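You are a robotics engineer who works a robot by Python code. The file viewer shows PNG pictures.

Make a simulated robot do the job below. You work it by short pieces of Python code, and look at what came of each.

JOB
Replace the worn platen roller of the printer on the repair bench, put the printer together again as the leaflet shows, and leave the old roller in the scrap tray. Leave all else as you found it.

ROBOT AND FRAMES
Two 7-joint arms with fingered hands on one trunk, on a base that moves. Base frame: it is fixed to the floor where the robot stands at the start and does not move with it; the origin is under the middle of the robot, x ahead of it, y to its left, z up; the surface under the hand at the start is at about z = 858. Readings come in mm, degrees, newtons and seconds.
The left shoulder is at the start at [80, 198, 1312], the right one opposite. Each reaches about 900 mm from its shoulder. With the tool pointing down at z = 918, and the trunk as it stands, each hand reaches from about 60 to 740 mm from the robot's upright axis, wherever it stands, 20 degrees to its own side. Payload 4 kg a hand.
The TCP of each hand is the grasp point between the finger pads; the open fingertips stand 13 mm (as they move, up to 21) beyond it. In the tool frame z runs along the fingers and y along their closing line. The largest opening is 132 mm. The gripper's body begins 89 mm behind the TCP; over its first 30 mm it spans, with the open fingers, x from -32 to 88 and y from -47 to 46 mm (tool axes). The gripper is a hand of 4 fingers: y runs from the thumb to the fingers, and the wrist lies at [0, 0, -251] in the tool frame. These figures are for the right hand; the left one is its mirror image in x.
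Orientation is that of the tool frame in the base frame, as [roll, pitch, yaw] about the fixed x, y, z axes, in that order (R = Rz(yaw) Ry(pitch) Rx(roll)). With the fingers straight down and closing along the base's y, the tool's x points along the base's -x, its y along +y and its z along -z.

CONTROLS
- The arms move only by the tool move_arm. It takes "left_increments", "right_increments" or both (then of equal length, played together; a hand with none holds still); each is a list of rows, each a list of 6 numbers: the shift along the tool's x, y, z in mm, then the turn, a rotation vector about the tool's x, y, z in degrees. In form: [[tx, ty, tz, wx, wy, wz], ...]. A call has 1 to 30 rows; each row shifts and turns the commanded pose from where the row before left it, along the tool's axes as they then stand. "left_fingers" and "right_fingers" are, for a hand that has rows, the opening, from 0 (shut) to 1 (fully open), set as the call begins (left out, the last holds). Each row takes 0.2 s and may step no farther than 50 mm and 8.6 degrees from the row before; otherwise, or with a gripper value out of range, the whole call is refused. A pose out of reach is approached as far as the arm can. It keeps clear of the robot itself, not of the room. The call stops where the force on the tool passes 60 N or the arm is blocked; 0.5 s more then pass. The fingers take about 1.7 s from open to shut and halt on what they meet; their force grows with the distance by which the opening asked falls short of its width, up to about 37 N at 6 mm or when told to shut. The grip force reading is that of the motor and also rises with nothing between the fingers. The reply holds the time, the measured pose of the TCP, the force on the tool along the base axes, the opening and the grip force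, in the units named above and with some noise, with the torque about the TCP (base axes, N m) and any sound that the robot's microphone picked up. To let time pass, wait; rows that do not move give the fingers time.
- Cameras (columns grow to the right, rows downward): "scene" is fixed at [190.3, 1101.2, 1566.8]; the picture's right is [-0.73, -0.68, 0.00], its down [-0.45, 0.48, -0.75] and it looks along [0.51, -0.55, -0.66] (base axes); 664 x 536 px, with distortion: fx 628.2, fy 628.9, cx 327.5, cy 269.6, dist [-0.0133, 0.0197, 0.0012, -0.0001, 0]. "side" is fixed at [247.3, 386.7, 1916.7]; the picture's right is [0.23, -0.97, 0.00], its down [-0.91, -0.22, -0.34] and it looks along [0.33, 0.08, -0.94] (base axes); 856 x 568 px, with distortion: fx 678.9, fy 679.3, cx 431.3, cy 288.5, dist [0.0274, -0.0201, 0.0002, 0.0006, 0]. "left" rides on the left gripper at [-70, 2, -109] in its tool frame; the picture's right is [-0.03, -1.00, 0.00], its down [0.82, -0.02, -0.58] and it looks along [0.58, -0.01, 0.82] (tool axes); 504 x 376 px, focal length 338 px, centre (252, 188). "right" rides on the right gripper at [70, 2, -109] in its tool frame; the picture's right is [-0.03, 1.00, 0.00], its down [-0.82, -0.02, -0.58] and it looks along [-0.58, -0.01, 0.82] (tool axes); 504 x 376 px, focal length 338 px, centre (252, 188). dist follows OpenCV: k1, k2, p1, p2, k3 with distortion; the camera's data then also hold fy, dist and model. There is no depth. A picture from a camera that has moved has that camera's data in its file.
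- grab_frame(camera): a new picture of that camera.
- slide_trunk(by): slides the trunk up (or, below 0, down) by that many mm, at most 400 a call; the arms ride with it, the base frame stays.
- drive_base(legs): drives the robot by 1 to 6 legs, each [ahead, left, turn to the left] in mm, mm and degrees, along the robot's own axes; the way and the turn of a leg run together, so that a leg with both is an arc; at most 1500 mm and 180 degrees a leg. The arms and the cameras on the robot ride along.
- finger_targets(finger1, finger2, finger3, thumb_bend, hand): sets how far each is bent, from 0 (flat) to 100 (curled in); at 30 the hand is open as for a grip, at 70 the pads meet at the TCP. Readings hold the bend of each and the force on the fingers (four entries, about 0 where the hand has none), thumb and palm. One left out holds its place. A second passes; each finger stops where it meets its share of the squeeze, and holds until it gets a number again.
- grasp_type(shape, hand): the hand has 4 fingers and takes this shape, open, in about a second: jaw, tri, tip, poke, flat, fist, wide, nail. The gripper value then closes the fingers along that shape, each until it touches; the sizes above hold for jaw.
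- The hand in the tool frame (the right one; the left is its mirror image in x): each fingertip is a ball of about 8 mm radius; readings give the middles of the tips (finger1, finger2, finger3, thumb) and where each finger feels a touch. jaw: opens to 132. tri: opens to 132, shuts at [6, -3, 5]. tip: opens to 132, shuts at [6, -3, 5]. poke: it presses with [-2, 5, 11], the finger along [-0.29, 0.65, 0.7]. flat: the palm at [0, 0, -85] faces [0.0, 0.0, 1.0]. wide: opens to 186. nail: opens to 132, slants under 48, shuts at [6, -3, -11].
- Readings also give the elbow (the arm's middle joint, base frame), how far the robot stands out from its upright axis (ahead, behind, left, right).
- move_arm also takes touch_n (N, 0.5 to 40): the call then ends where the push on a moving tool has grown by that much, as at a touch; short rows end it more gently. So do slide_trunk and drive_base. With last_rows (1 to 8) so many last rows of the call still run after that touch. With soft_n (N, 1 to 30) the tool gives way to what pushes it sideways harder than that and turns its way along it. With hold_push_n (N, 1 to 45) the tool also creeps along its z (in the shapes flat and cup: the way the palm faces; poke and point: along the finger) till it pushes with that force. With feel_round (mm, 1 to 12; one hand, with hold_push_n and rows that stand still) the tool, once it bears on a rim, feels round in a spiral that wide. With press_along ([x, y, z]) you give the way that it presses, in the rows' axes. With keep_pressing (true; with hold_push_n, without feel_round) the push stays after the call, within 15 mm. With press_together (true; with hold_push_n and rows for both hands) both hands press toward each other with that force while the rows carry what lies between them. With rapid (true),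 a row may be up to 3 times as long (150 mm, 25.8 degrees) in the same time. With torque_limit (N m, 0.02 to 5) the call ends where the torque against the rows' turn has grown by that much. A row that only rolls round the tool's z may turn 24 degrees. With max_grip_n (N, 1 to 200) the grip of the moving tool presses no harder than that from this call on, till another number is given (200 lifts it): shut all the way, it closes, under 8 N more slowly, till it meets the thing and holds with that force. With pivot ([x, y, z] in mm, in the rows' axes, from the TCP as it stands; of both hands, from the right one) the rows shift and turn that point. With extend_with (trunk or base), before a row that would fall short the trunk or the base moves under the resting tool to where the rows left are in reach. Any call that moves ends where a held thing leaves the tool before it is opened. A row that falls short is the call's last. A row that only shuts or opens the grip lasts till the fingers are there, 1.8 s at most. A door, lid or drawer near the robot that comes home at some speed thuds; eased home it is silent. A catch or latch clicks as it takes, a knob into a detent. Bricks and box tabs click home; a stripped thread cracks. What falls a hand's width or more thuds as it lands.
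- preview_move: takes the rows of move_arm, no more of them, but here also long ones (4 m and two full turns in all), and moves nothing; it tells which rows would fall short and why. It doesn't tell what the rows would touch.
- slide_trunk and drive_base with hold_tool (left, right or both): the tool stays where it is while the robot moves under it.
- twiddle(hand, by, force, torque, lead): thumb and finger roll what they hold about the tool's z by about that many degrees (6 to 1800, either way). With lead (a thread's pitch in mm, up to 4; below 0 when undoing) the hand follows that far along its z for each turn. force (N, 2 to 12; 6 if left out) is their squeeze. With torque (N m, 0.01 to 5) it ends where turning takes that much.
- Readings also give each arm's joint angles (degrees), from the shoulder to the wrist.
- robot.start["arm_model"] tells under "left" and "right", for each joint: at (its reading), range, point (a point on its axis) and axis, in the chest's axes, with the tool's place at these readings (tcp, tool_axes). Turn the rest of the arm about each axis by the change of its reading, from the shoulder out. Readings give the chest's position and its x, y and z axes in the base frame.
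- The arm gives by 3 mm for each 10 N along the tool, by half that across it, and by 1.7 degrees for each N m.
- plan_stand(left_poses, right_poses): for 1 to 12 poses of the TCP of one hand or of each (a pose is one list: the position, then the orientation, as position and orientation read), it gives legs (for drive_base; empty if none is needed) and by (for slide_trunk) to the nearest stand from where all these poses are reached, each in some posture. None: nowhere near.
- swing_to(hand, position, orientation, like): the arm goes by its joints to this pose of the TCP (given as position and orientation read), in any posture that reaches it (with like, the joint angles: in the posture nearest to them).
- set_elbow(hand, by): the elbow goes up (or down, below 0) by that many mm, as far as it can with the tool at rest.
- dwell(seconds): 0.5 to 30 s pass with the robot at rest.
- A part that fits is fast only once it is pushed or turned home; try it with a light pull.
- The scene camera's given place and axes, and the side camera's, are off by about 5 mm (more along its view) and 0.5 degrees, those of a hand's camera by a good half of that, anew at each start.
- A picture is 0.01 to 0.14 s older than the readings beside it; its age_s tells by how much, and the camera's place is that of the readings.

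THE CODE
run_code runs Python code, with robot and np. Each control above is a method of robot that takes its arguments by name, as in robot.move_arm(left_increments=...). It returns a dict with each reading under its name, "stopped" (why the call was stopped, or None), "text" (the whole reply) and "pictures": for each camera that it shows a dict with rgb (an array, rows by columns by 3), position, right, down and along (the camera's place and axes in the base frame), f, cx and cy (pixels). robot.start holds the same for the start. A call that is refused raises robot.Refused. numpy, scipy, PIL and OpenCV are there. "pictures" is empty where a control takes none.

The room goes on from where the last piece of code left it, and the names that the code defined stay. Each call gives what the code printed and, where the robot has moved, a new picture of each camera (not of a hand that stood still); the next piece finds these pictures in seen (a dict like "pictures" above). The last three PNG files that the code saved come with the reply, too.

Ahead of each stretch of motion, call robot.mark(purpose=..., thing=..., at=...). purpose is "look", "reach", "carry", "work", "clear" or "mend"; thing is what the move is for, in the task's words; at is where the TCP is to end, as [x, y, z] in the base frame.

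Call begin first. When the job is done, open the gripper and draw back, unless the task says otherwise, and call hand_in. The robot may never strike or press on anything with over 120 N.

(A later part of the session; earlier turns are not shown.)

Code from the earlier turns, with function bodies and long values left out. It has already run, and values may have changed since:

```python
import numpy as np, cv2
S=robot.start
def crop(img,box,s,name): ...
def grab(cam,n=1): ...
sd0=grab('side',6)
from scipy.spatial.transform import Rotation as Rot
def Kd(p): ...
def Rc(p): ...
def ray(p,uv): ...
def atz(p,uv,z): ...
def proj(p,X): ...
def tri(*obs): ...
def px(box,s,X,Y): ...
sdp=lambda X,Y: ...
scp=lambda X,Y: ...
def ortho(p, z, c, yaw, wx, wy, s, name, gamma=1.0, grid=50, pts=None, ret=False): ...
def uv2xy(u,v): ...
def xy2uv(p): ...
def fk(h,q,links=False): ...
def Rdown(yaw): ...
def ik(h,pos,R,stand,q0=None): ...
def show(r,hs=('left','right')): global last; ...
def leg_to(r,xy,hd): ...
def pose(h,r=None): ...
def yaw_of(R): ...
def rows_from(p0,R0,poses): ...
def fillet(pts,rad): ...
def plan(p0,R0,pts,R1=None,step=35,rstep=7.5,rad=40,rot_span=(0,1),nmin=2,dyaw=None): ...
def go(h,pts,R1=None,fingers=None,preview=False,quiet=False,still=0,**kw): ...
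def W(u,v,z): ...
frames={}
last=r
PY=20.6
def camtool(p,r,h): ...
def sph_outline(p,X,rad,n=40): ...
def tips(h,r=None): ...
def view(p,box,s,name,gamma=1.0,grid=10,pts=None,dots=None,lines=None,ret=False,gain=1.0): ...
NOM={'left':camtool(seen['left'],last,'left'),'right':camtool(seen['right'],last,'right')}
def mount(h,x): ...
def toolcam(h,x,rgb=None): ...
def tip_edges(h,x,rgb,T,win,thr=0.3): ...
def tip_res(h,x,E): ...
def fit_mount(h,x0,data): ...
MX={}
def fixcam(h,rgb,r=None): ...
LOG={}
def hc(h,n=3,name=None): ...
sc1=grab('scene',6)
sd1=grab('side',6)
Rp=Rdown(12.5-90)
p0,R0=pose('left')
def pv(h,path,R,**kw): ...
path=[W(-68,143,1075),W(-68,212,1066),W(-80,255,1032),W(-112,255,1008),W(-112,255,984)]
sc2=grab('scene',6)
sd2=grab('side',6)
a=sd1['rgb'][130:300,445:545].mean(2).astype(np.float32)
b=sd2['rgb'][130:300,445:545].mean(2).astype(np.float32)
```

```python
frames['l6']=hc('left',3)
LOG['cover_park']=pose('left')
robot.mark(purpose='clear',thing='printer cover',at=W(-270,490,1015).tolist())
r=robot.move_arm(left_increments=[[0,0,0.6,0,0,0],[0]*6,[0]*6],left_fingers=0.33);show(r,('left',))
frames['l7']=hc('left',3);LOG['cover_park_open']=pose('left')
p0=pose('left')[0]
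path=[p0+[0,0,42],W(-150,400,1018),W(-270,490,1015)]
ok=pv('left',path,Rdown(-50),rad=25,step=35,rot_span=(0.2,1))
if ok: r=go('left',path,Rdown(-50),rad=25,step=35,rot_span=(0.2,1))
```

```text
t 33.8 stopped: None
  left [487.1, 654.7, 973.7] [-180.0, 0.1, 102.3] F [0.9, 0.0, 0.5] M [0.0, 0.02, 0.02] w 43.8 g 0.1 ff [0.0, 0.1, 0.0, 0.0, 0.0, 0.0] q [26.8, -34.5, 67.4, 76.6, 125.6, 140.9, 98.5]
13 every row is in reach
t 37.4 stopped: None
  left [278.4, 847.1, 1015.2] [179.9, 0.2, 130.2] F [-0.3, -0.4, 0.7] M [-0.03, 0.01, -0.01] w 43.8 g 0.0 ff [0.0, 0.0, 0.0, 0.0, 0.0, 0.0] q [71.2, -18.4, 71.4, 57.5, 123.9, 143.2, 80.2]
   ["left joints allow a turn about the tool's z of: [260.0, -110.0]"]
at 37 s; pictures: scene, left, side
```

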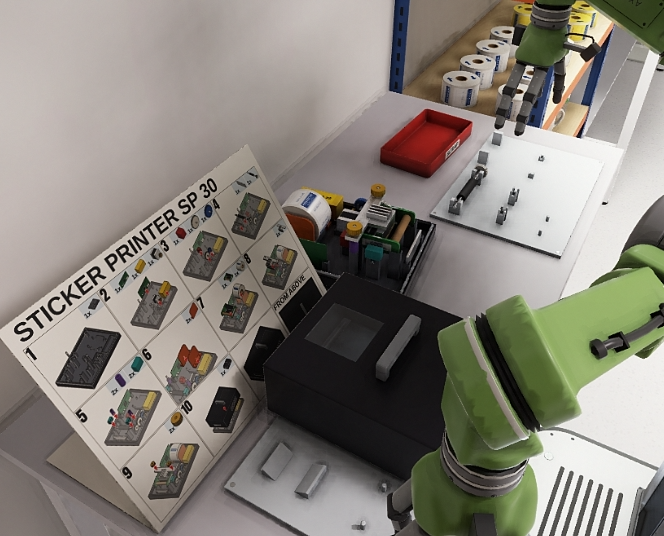

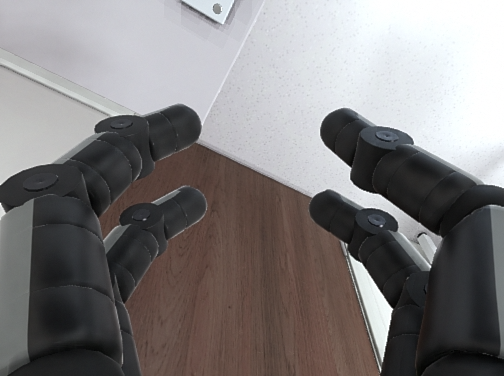

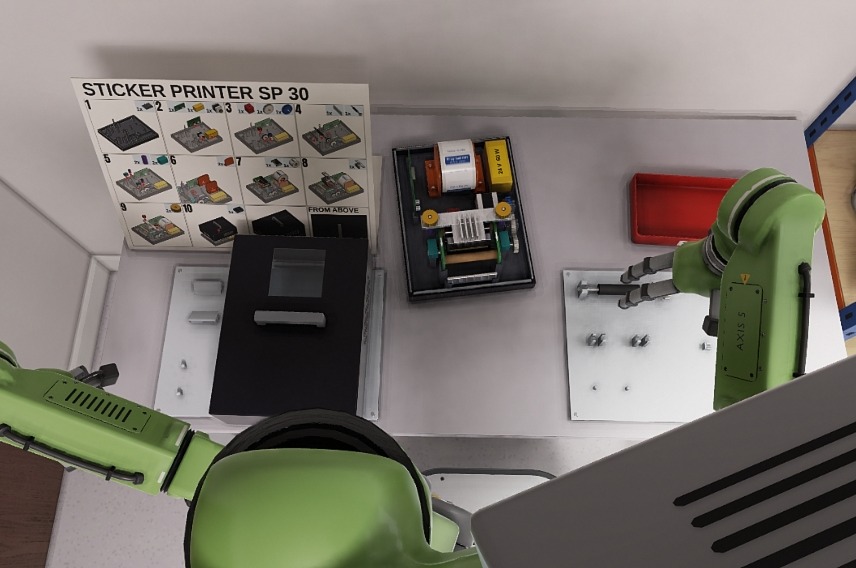

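```python
sc3=grab('scene',8);sd3=grab('side',8)
view(sc3,(325,175,445,295),10,'a.png',gamma=0.65,grid=10)
view(sd3,(412,190,532,300),10,'b.png',gamma=0.65,grid=10)
view(sd3,(180,195,310,250),10,'c.png',gamma=1,grid=0)
view(sd0,(175,148,372,250),7,'c.png',gamma=1,grid=0)
```

```text
at 37 s; pictures: a.png, b.png, c.png
```

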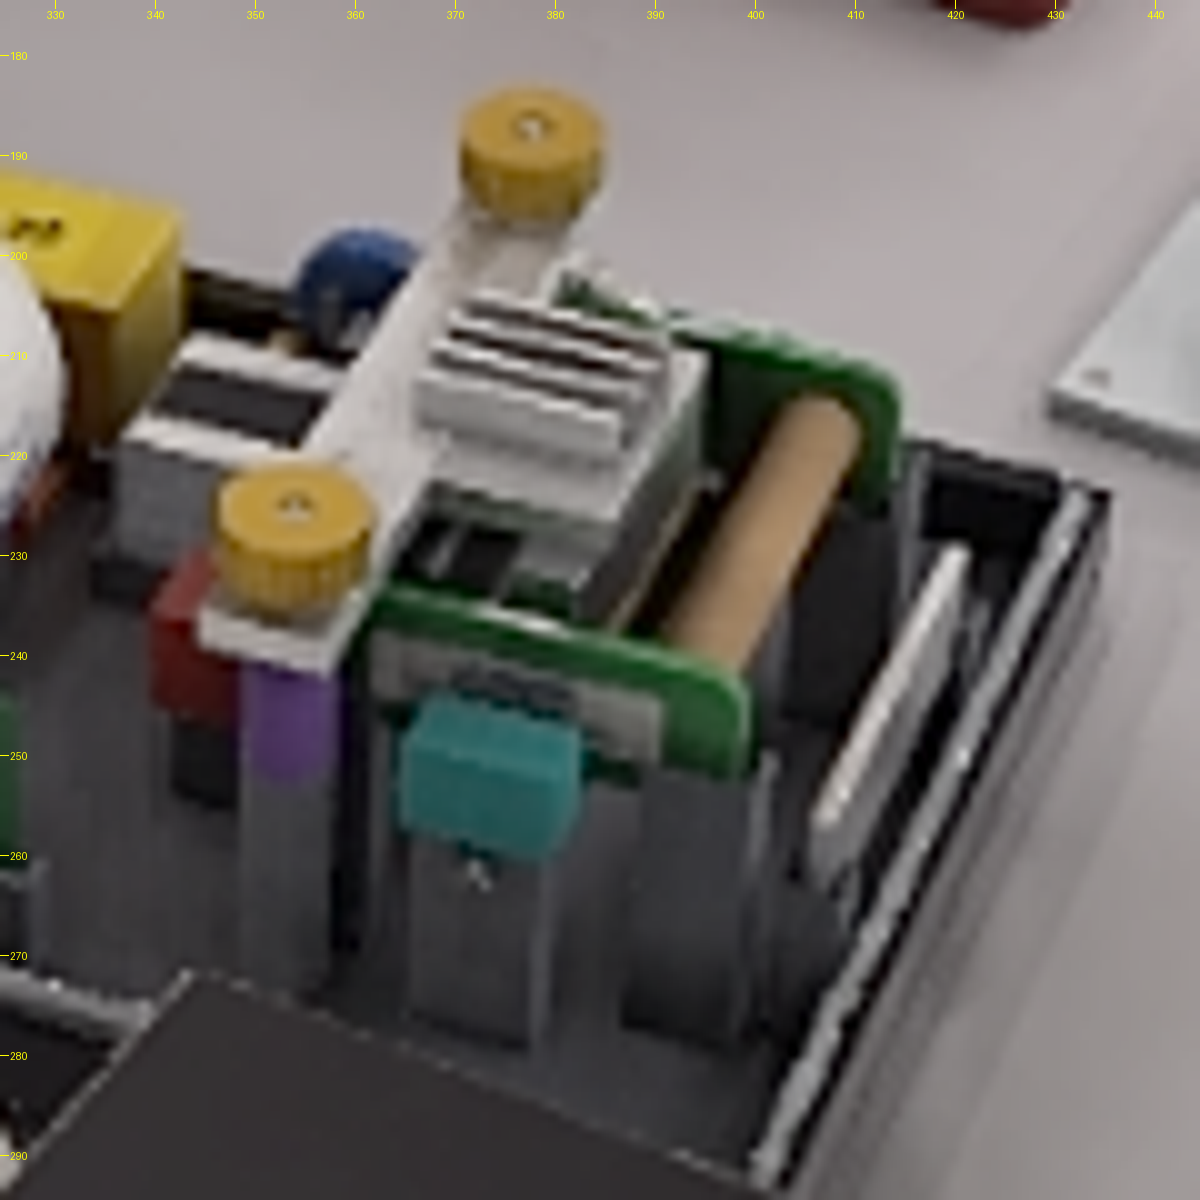

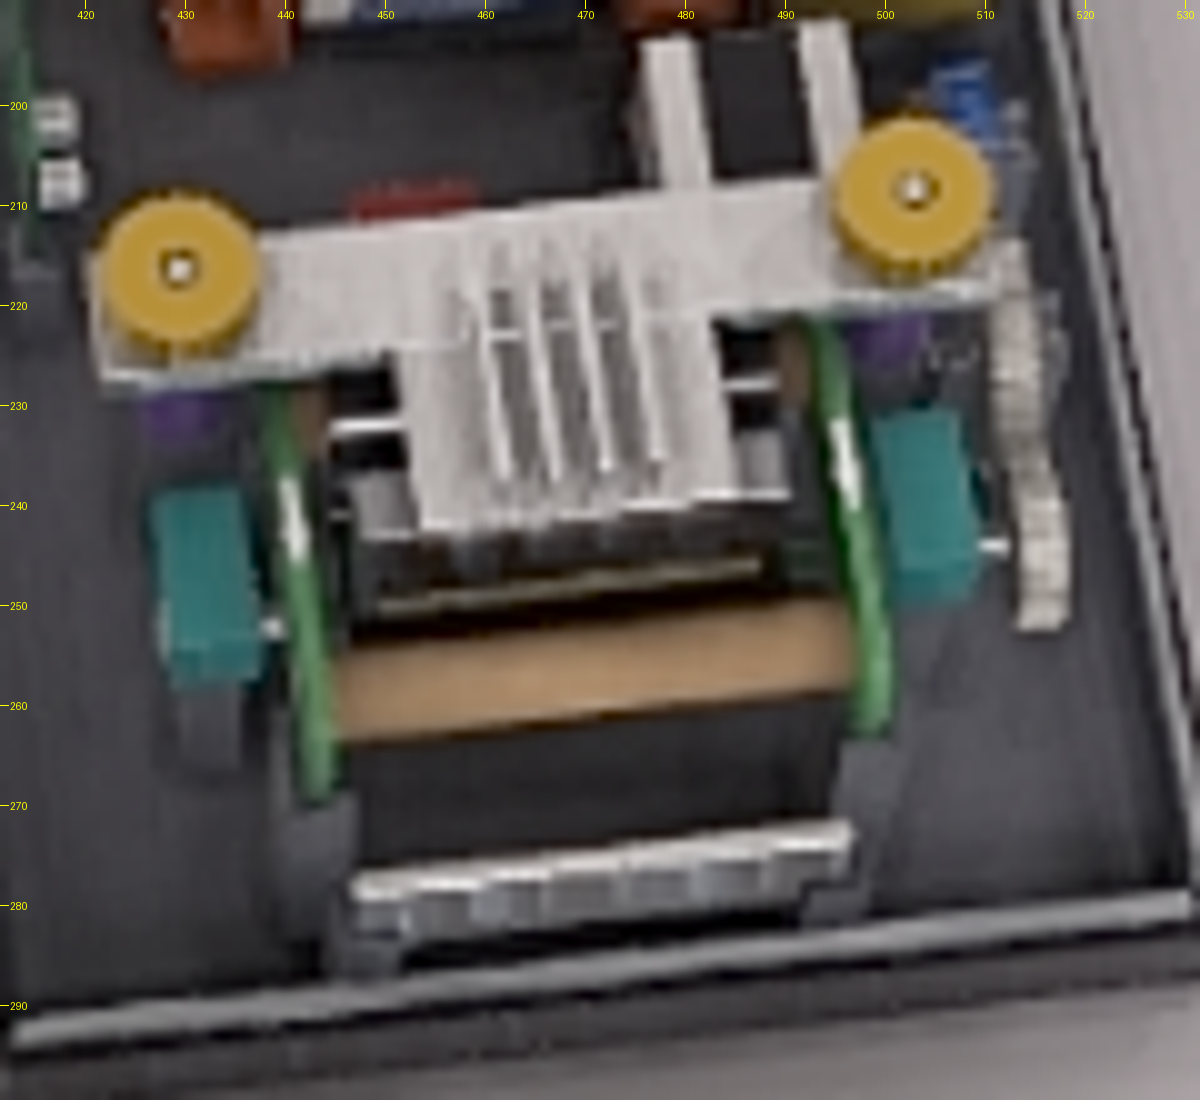

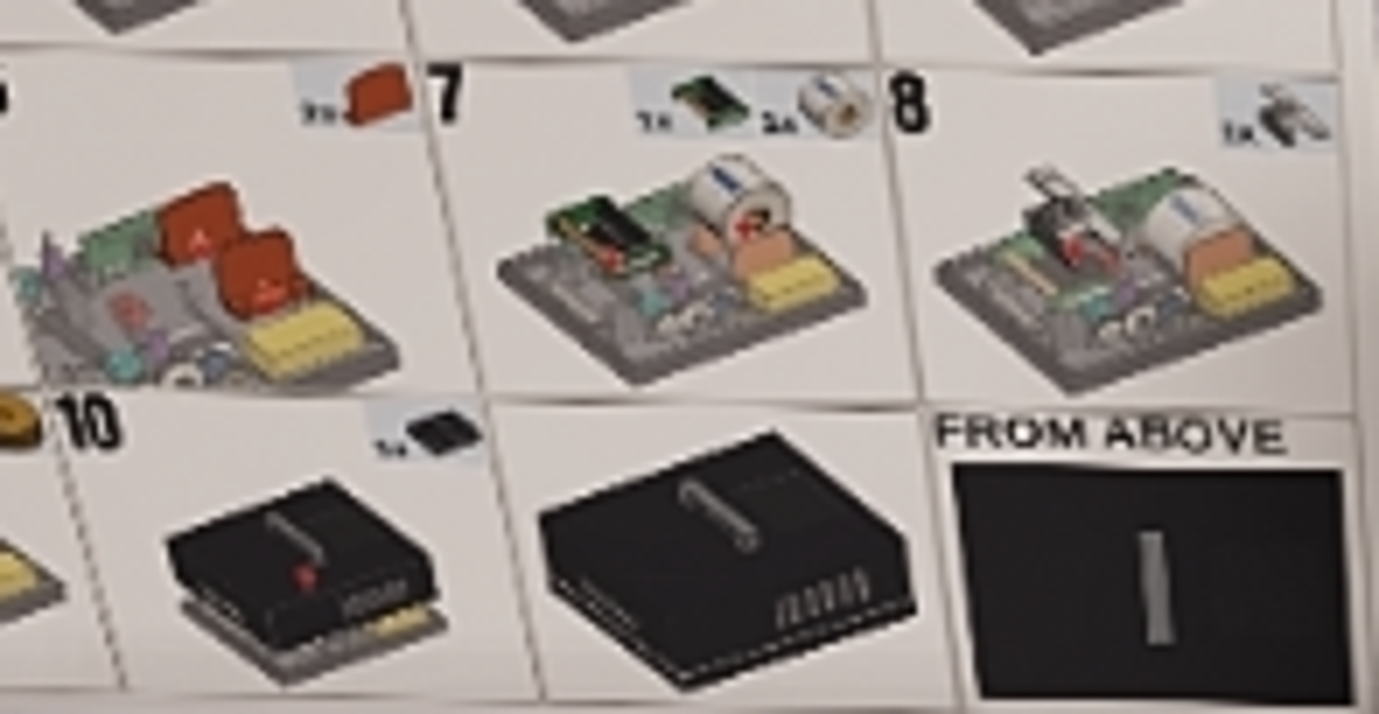

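```python
Bs=(325,175,445,295);Bd=(412,190,532,300)
T=lambda a,b:tri((sd3,px(Bd,10,*a)),(sc3,px(Bs,10,*b)))
nR=T((915,190),(533,125))[0];nL=T((180,270),(294,503))[0]
print('nuts',nR,nL,np.linalg.norm(nR-nL),np.degrees(np.arctan2(-(nL-nR)[0],(nL-nR)[1])))
PO=(nR+nL)[:2]/2
def PP(a,b,z):
    c,s=np.cos(np.radians(PY)),np.sin(np.radians(PY)); return np.array([PO[0]+c*a-s*b,PO[1]+s*a+c*b,z])
def toP(X):
    c,s=np.cos(np.radians(PY)),np.sin(np.radians(PY)); d=np.array(X[:2])-PO; return np.array([c*d[0]+s*d[1],-s*d[0]+c*d[1],X[2]]).round(1)
for n,a,b in [('bar FL top',(100,370),(325,648)),('fin L front',(507,478),(618,425)),('capL top FL',(165,648),(555,760)),('capL top BL',(150,490),(405,735)),('tear L',(355,885),(820,825)),('head FL',(418,528),(612,520)),('cass L front',(320,760),(742,690)),('arrowL',(293,520),(525,620))]:
    X,e=T(a,b);print(n,toP(X),e)
robot.mark(purpose='reach',thing='right thumb nut',at=nR.tolist())
r=robot.grasp_type(shape='tip',hand='right');show(r,('right',));print(r['right_fingertips'],r['right_bend'])
```

```text
nuts [736.8 389.9 963.1] [696.3 497.9 964. ] 115.34756174276073 20.556045219583467
bar FL top [ -9.7  71.5 948.9] [0.5, 0.5]
fin L front [-38.6  11.6 958.5] [0.7, 0.7]
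capL top FL [-48.8  66.2 932.8] [1.6, 1.6]
capL top BL [-22.1  65.2 930. ] [0.0, 0.0]
tear L [-85.2  40.4 911.8] [0.5, 0.5]
head FL [-42.4  25.8 950.7] [0.3, 0.3]
cass L front [-72.5  44.8 938.3] [1.7, 1.7]
arrowL [-34.6  44.2 941.3] [0.3, 0.3]
t 38.3 stopped: None
  right [616.5, 124.4, 1053.6] [-179.7, -0.3, -176.9] F [-0.9, 0.1, 0.3] M [0.0, 0.0, 0.0] w 131.8 g 0.0 ff [0.0, 0.0, 0.0, 0.1, 0.0, 0.1] q [0.8, -48.4, 89.4, 73.7, 114.7, 153.9, 33.3]
[[17.5, 73.5, 4.5], [-17.7, 73.9, 5.2], [-17.9, -73.5, 5.1], [17.7, -74.1, 4.6]] [30.0, 30.0, 30.0, 30.0]
at 38 s; pictures: scene, side
```

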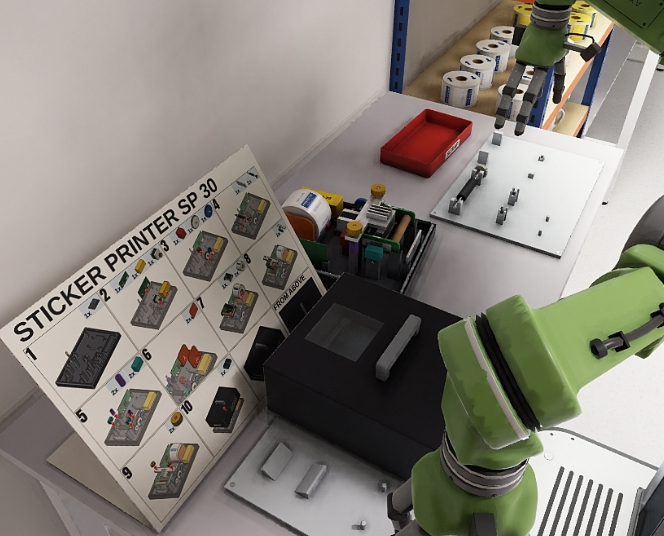

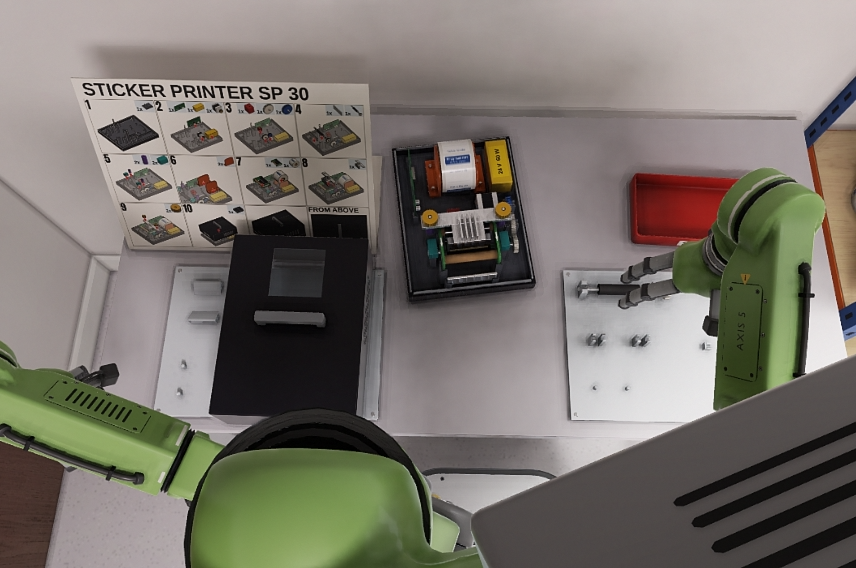

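```python
path=[PP(-45,-105,1020)]
if pv('right',path,Rdown(80),step=35):
    r=go('right',path,Rdown(80),step=35,fingers=0.36)
    print(r['right_fingertips'],r['right_bend'])
    p=hc('right',4,'r3')
    view(p,(0,0,504,376),2.8,'a.png',gamma=0.7,grid=20,dots=np.vstack([sph_outline(p,X,8) for X in tips('right')]),pts=proj(p,[nR,nL]))
```

```text
14 every row is in reach
t 42.0 stopped: None
  right [709.4, 328.5, 1019.4] [-180.0, -0.1, -100.1] F [0.3, -0.1, -0.4] M [-0.01, 0.0, -0.01] w 47.6 g 0.0 ff [0.0, 0.0, 0.0, 0.1, 0.0, 0.0] q [-21.7, -0.8, 68.5, 37.7, 130.6, 133.4, -5.0]
   ["right joints allow a turn about the tool's z of: [200.0, -180.0]"]
[[18.0, 32.1, 5.0], [-17.7, 32.3, 4.8], [-18.7, -32.1, 4.9], [18.2, -31.1, 5.8]] [56.0, 56.0, 56.0, 56.0]
at 42 s; pictures: scene, right, side, a.png
```

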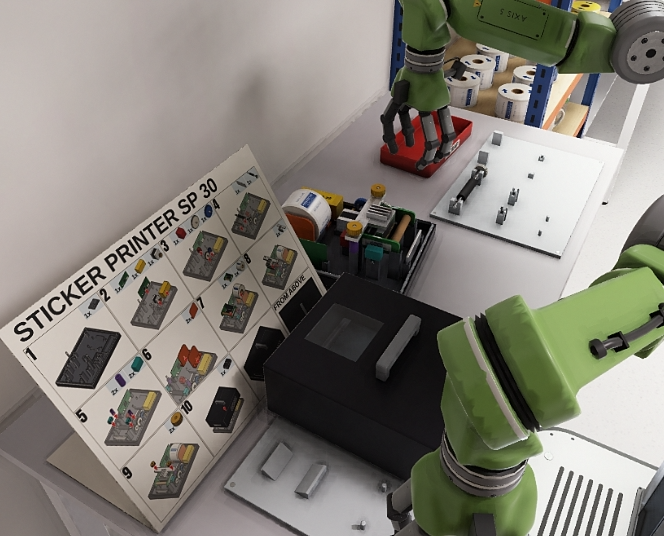

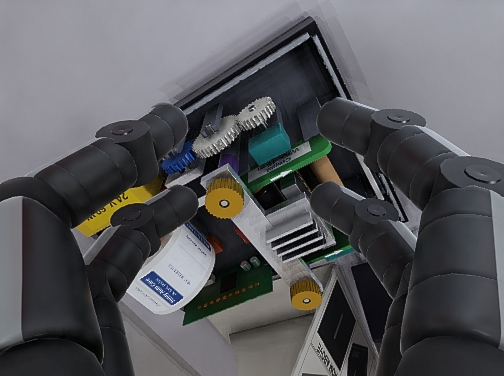

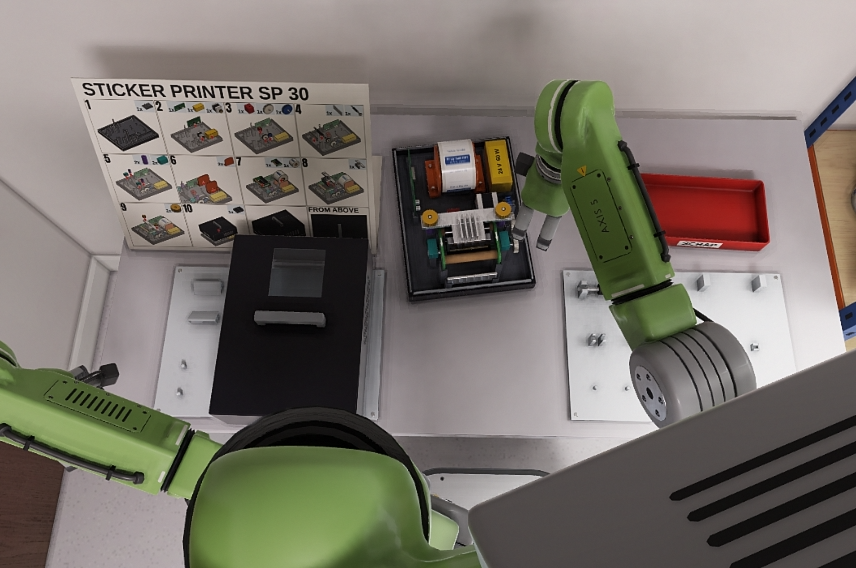

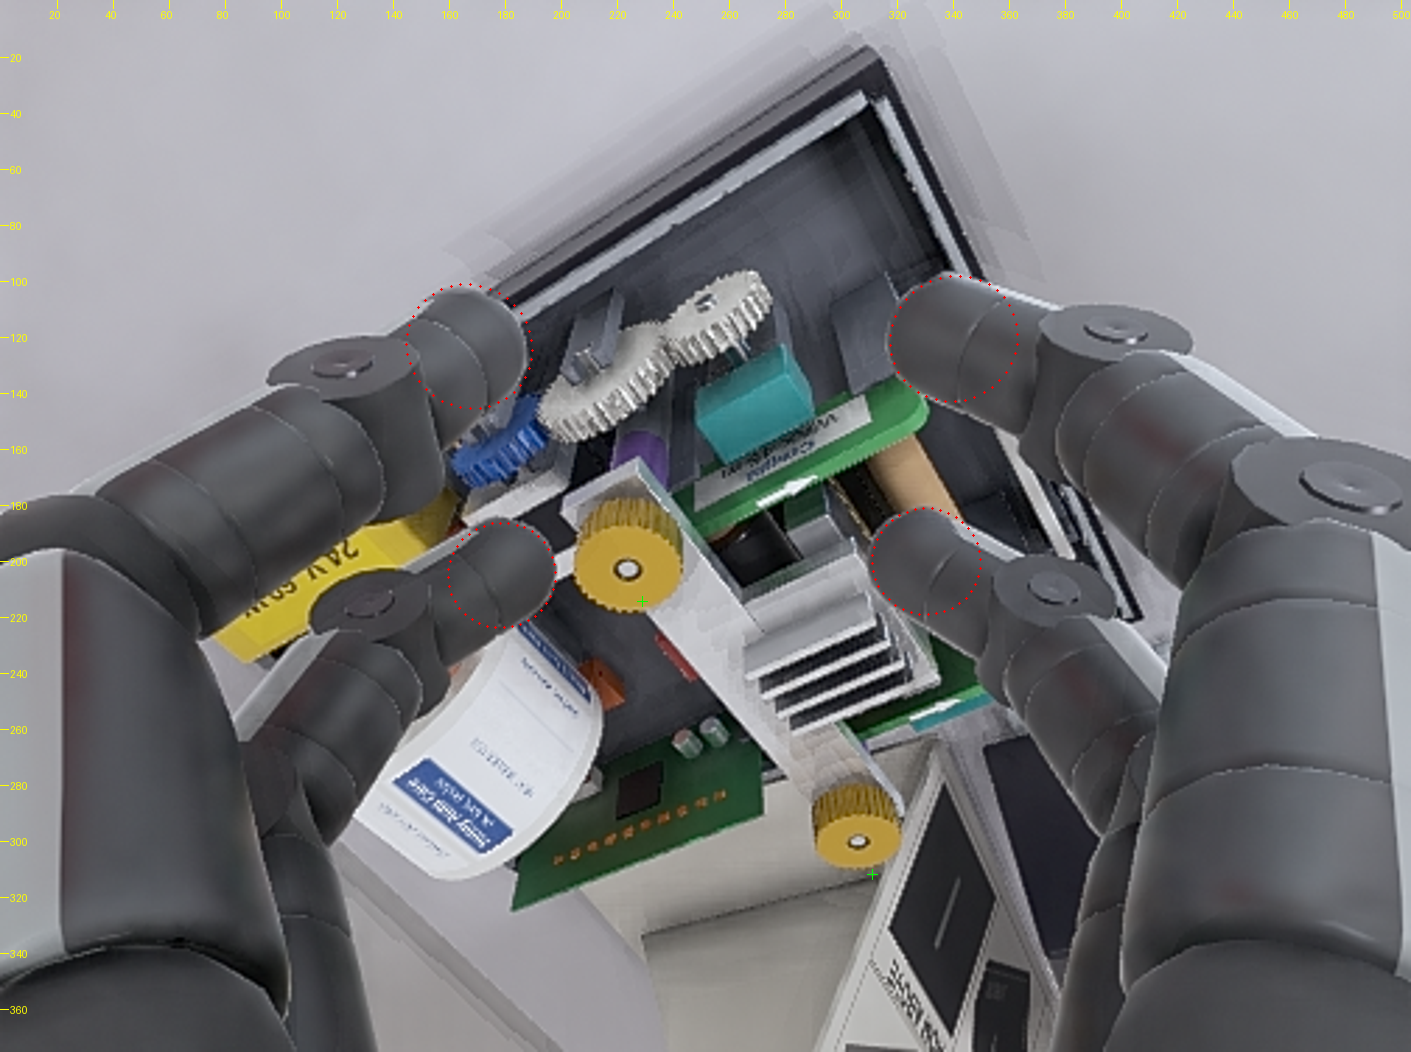

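```python
TIPD={'right':[(frames['r0']['rgb'],S['right_fingertips']),(frames['r3']['rgb'],frames['r3']['rd']['right_fingertips'])]}
MX['right'],ER=fit_mount('right',[0,0,0,0,0,0,8],TIPD['right'])
def refix(p): 
    q=fixcam(p['hand'],p['rgb'],p['rd']);p.update(q);return p
p=refix(frames['r3'])
view(p,(190,150,330,320),7,'a.png',gamma=0.8,grid=10)
view(p,(180,80,340,200),8,'b.png',gamma=0.7,grid=10)
for z in [955,958,961]:
    a=atz(p,(223.3,202.6),z);b=atz(p,(305.7,300.2),z);print(z,a.round(1),b.round(1),np.linalg.norm(a-b).round(1),np.linalg.norm(atz(p,(204.3,202.6),z)-atz(p,(243,202.6),z)).round(1))
print(p['raw']['position'],p['position'])
```

```text
right [ 0.2   0.7  -1.14 -0.1   0.29 -0.19  8.1 ] 166 0.37
955 [740.9 387.7 955. ] [700.2 499.7 955. ] 119.1 25.1
958 [740.1 385.5 958. ] [700.1 495.5 958. ] 117.1 24.7
961 [739.3 383.3 961. ] [700.  491.4 961. ] 115.0 24.3
[ 695.2  259.4 1129.4] [ 694.95874535  259.89443426 1128.70374993]
at 42 s; pictures: a.png, b.png
```

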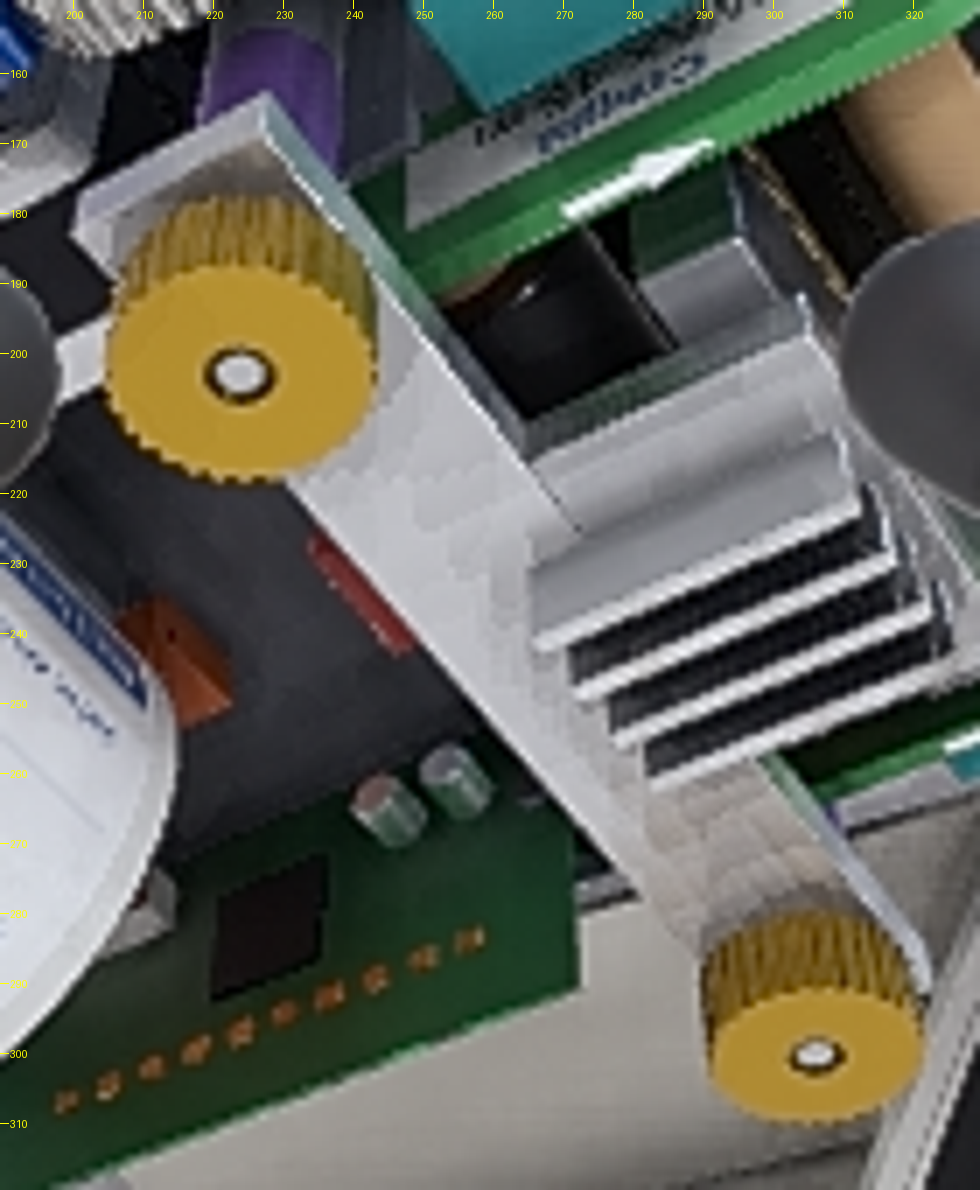

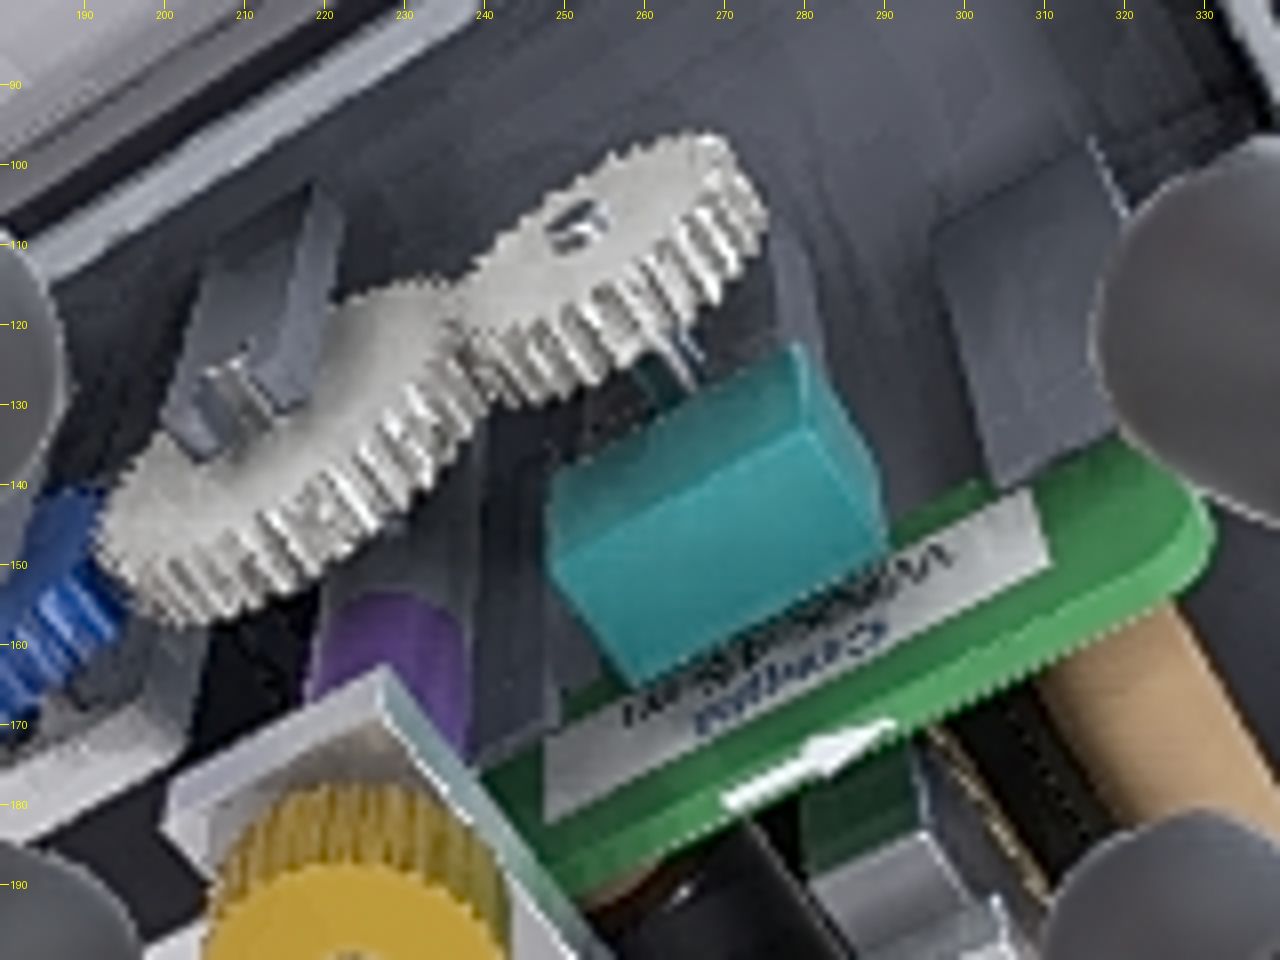

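```python
robot.mark(purpose='reach',thing='right thumb nut',at=[739.4,383.7,960])
r=go('right',[[739.4,383.7,992]],Rdown(110.5),step=25,fingers=0.2)
print(r['right_fingertips'],r['right_bend'])
p=hc('right',4,'r4')
view(p,(100,40,400,300),4.5,'a.png',gamma=0.7,grid=20,dots=np.vstack([sph_outline(p,X,8) for X in tips('right')]),pts=proj(p,[[739.4,383.7,960.5],[700,492,960.5]]))
print(p['raw']['position'],p['position'])
```

```text
t 43.7 stopped: None
  right [738.5, 383.5, 992.8] [-179.8, 0.2, -69.3] F [0.3, 0.1, 0.7] M [-0.01, -0.02, -0.02] w 26.2 g 0.1 ff [0.0, 0.0, 0.0, 0.0, 0.0, 0.1] q [-24.8, 16.4, 54.2, 26.5, 139.6, 119.3, -23.8]
   ["right joints allow a turn about the tool's z of: [200.0, -150.0]"]
[[18.2, 21.6, 4.8], [-18.4, 20.7, 4.8], [-17.4, -20.8, 5.1], [18.8, -21.0, 4.8]] [62.0, 62.0, 62.0, 62.0]
[ 760.6  317.8 1101.7] [ 761.06998125  316.50688072 1101.72704508]
at 44 s; pictures: scene, right, side, a.png
```

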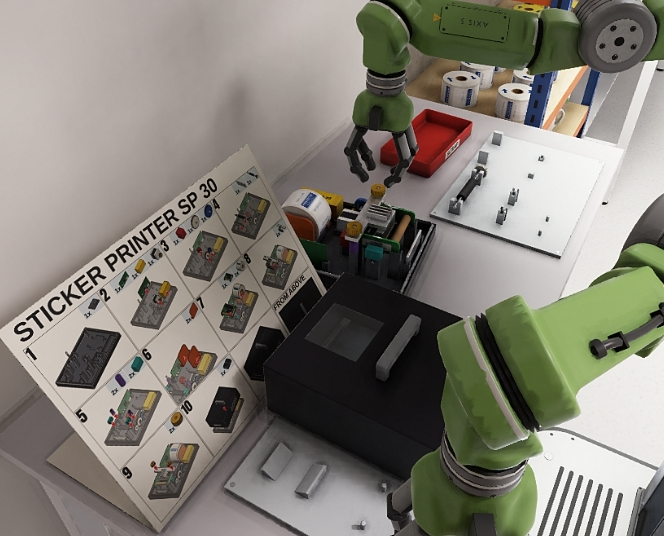

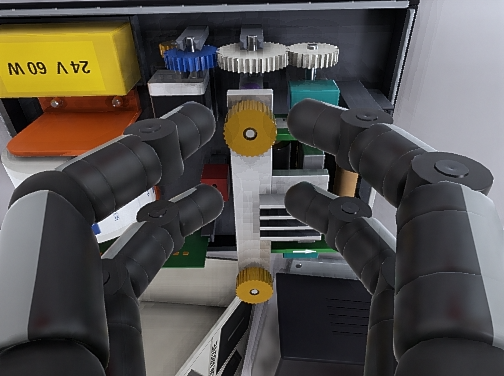

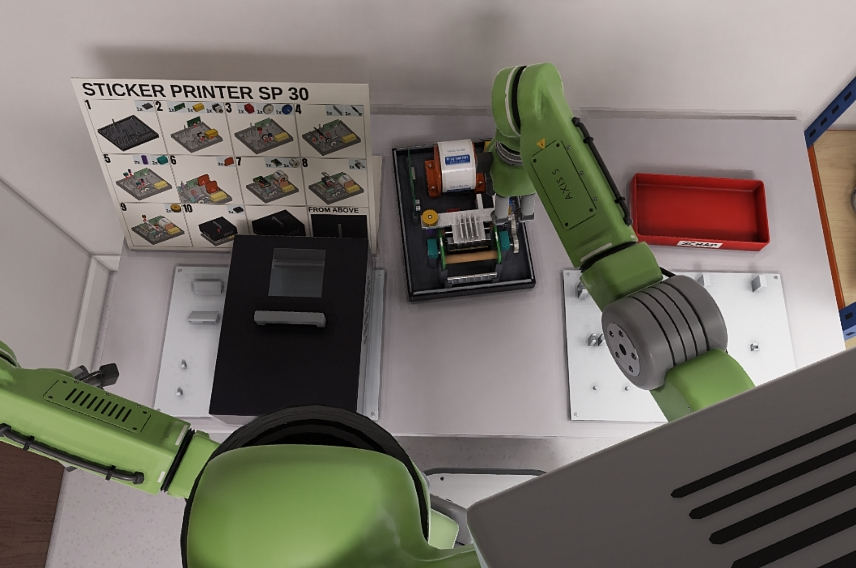

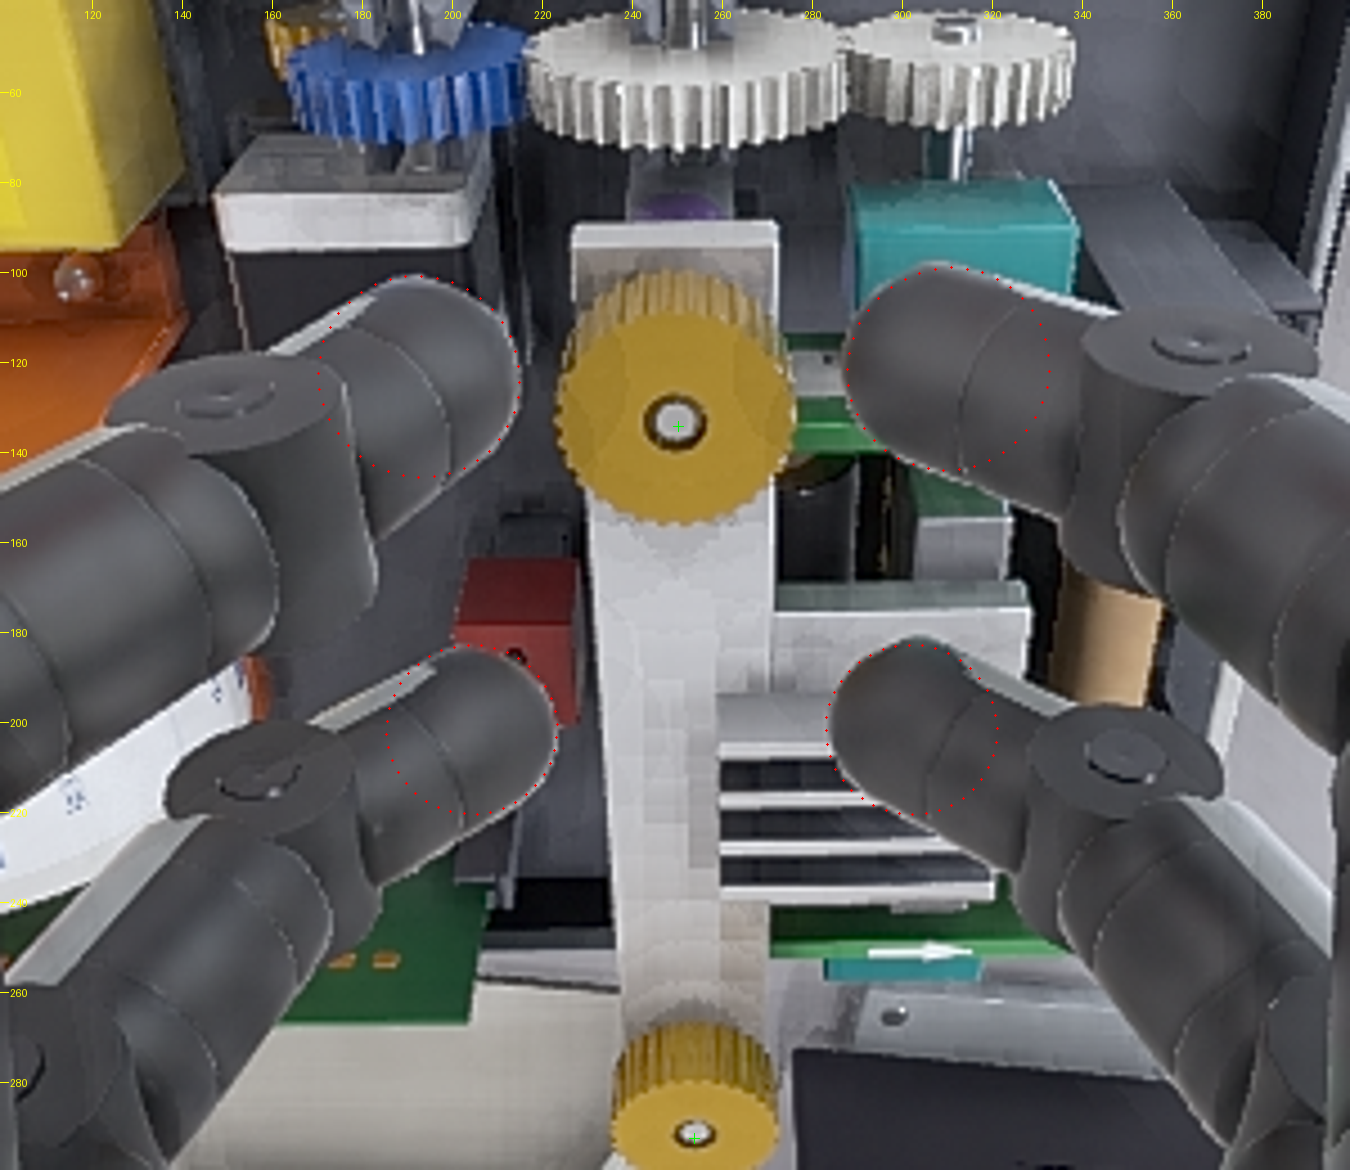

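```python
TIPD['right'].append((frames['r4']['rgb'],frames['r4']['rd']['right_fingertips']))
MX['right'],ER=fit_mount('right',MX['right'],TIPD['right'])
p3=refix(frames['r3']);p4=refix(frames['r4'])
A3=lambda X,Y:(p3,px((190,150),7,X,Y)); B3=lambda X,Y:(p3,px((180,80),8,X,Y)); A4=lambda X,Y:(p4,px((100,40),4.5,X,Y))
nR,e=tri(A3(240,374),A4(675,422));print(nR,e)
nL,e=tri(A3(815,1054),A4(694,1133));print(nL,e,np.linalg.norm(nL-nR),np.degrees(np.arctan2(-(nL-nR)[0],(nL-nR)[1])))
PO=(nR+nL)[:2]/2
for n,a,b in [('bar top FR',A3(265,135),A4(778,247)),('bar top BR',A3(75,232),A4(572,247)),('bar bot FR',A3(265,92),A4(776,222)),('fin1 back top',A3(538,645),A4(720,751)),('fin4 back top',A3(652,783),A4(720,893)),('fin4 front top',A3(950,650),A4(993,890)),('plate FR top',A3(808,335),A4(1030,608)),('capR top FR',B3(808,430),A4(1078,226)),('capR top BR',B3(548,570),A4(860,226)),('capR bot FR',B3(797,342),A4(1052,180)),('shaft end',B3(577,225),A4(955,30))]:
    X,e=tri(a,b);print(n,toP(X),e)
print('nut dia',np.linalg.norm(atz(p4,px((100,40),4.5,557,422),nR[2])-atz(p4,px((100,40),4.5,796,422),nR[2])))
o,v=ray(p4,px((100,40),4.5,675,270))
for z in [944,946,948,950]: print(z,np.linalg.norm((o+v*(z-o[2])/v[2]-nR)[:2]))
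print('roll',toP(tri((sd3,(472,139.5)),(sc3,(304,188.5)))[0]))
```

```text
right [ 0.19  0.8  -1.07 -0.1   0.34 -0.32  8.11] 252 0.32
[739.6 384.  959.8] [0.4, 0.4]
[700.3 492.4 959.7] [0.4, 0.4] 115.30420634131264 19.92791647275192
bar top FR [-11.8 -71.1 946.9] [0.4, 0.4]
bar top BR [  9.8 -71.2 945.7] [0.4, 0.4]
bar bot FR [-11.8 -71.6 940.4] [0.2, 0.2]
fin1 back top [ -4.5 -11.8 956.7] [0.4, 0.4]
fin4 back top [ -4.1  12.3 956.3] [0.3, 0.3]
fin4 front top [-39.3  10.3 958.2] [0.2, 0.2]
plate FR top [-42.8 -24.6 946.6] [0.6, 0.6]
capR top FR [-48.3 -64.3 924.8] [0.5, 0.5]
capR top BR [-22.7 -64.6 923.9] [0.7, 0.7]
capR bot FR [-48.6 -64.3 907.6] [0.5, 0.5]
shaft end [-36.2 -80.9 899.2] [0.4, 0.4]
nut dia 24.564782773287146
944 10.552892667076646
946 11.316816773147107
948 12.080849675488508
950 12.844971960153986
roll [129.2 -22.5 948.6]
at 44 s; pictures: none, as the robot has not moved
```

```python
np.set_printoptions(precision=2,suppress=True,linewidth=160)
for k,p in frames.items():
    if 'raw' in p and 'rd' in p:
        c,A=camtool(p['raw'],p['rd'],p['hand']);print(k,c,np.degrees(Rot.from_matrix(A@NOM[p['hand']][1].T).as_rotvec()))
for i in range(3):
    g=robot.grab_frame(camera='right')['pictures']['right'];print(g['position'],g['along'])
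def fkw(h,r):
    T,A=fk(h,r[h+'_joint angles']);Cx=np.array(r['chest axes']).T
    return np.array(r['chest position'])+Cx@T
for k in ['r3','r4']: print(fkw('right',frames[k]['rd']),frames[k]['rd']['right_position'])
```

```text
l3 [ -68.19    1.25 -106.72] [0.05 0.13 0.03]
l4 [ -69.71    0.46 -108.32] [ 0.   0.2 -0.1]
l5 [ -69.71   -0.33 -108.12] [ 0.05  0.12 -0.2 ]
r2 [  68.83    2.12 -108.65] [-0.18  0.07  0.03]
l6 [ -69.37    1.1  -108.24] [-0.01  0.01  0.03]
l7 [ -69.33    1.2  -106.58] [-0.07  0.21 -0.04]
r3 [  70.71    1.86 -109.88] [-0.23  0.03  0.  ]
r4 [  68.89    2.17 -109.15] [-0.2   0.1  -0.03]
[ 760.6  317.8 1101.7] [-0.19  0.55 -0.82]
[ 760.6  317.8 1101.7] [-0.19  0.55 -0.82]
[ 760.6  317.8 1101.7] [-0.19  0.55 -0.82]
[ 707.66  326.75 1021.87] [709.4, 328.5, 1019.4]
[736.49 383.61 995.16] [738.5, 383.5, 992.8]
at 44 s; pictures: none, as the robot has not moved
```

```python
def est_nom(h,extra=[]):
    cs=[];As=[]
    for p in [q for q in frames.values() if q.get('hand')==h and 'raw' in q]:
        c,A=camtool(p['raw'],p['rd'],h);cs.append(c);As.append(A)
    for c,A in extra: cs.append(c);As.append(A)
    return np.mean(cs,0),Rot.from_matrix(np.array(As)).mean().as_matrix()
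RAWN={h:est_nom(h,[NOM[h],camtool(S['pictures'][h],S,h)]) for h in ['left','right']}
print(RAWN)
def pose_raw(h,raw):
    c,A=RAWN[h];R=Rc(raw).T@A;return np.array(raw['position'])-R@c,R
def cam_from(h,t,R,rgb):
    c,A=mount(h,MX[h]);A=A@R.T
    return dict(position=t+R@c,right=A[0],down=A[1],along=A[2],f=338.1,cx=251.5,cy=187.5,rgb=rgb)
def refix(p):
    t,R=pose_raw(p['hand'],p['raw']);p.update(cam_from(p['hand'],t,R,p['rgb']));p['t']=t;p['R']=R;return p
def hc(h,n=3,name=None):
    g=grab(h,n);p=dict(rgb=g['rgb'],raw={k:v for k,v in g.items() if k!='rgb'},rd={k:v for k,v in last.items() if k!='pictures'},hand=h);refix(p)
    if name:frames[name]=p
    return p
pose_rd=pose
def pose(h,r=None):
    if r is not None: return pose_rd(h,r)
    return pose_raw(h,robot.grab_frame(camera=h)['pictures'][h])
def tips(h,r=None):
    t,R=pose(h,r);return np.array((r or last)[h+'_fingertips'])@R.T+t
refix(p3);refix(p4)
nR,e=tri(A3(240,374),A4(675,422));print(nR,e)
nL,e=tri(A3(815,1054),A4(694,1133));print(nL,e,np.linalg.norm(nL-nR),np.degrees(np.arctan2(-(nL-nR)[0],(nL-nR)[1])))
print(tri(A3(265,135),A4(778,247)),tri(A3(75,232),A4(572,247)))
print(pose('right')[0])
```

```text
{'left': (array([ -69.32,    0.65, -107.63]), array([[-0.03, -1.  ,  0.  ],
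       [ 0.82, -0.02, -0.58],
       [ 0.58, -0.01,  0.82]])), 'right': (array([  69.42,    1.99, -108.78]), array([[-0.03,  1.  ,  0.  ],
       [-0.82, -0.02, -0.58],
       [-0.58, -0.02,  0.82]]))}
[739.6 384.2 959.3] [0.2, 0.2]
[700.1 493.1 959.4] [0.1, 0.1] 115.84243609316928 19.9366242270128
(array([733.9, 367.8, 946. ]), [0.2, 0.2]) (array([754.3, 375.2, 944.9]), [0.2, 0.2])
[738.28 383.91 993.13]
at 44 s; pictures: none, as the robot has not moved
```

```python
robot.mark(purpose='reach',thing='right thumb nut',at=[739.6,384.2,960.8])
r=go('right',[[739.6,384.2,975],[739.6,384.2,960.8]],Rdown(110.5),step=9,rad=8,touch_n=6)
print(pose('right')[0])
p=hc('right',3,'r5')
r=robot.move_arm(right_increments=[[0]*6],right_fingers=0.0);show(r,('right',))
print(r['right_fingertips'],r.get('right_touch'),r['right_bend'],r.get('right_mean force'),pose('right')[0])
p=hc('right',3,'r6');view(p,(150,80,350,250),6,'a.png',gamma=0.7,grid=20)
```

```text
t 45.5 stopped: None
  right [743.1, 383.6, 959.6] [180.0, 0.0, -69.4] F [0.6, -1.6, 0.2] M [-0.03, 0.0, -0.02] w 26.3 g 0.2 ff [0.1, 0.0, 0.0, 0.1, 0.0, 0.0] q [-24.6, 18.9, 47.3, 26.5, 142.7, 113.4, -20.8]
   ["right joints allow a turn about the tool's z of: [200.0, -150.0]"]
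[742.02 383.86 960.86]
t 47.0 stopped: None
  right [741.7, 382.5, 960.6] [-179.9, 0.0, -69.5] F [-0.5, -0.1, 0.8] M [0.01, 0.02, -0.09] w 1.1 g 37.2 ff [0.0, 28.6, 29.2, 0.1, 0.1, 0.0] q [-24.6, 18.7, 47.5, 26.6, 142.7, 113.5, -20.7]
[[18.1, 3.8, 4.4], [-18.4, 14.4, 5.8], [-17.6, -10.2, 5.9], [18.0, -4.0, 4.0]] [None, [-17.6, 13.3, 14.9], [-19.4, -9.1, 14.9], None] [72.0, 66.0, 68.0, 72.0] [-0.03, 0.24, 0.31] [742.   384.13 960.56]
at 47 s; pictures: scene, right, side, a.png
```

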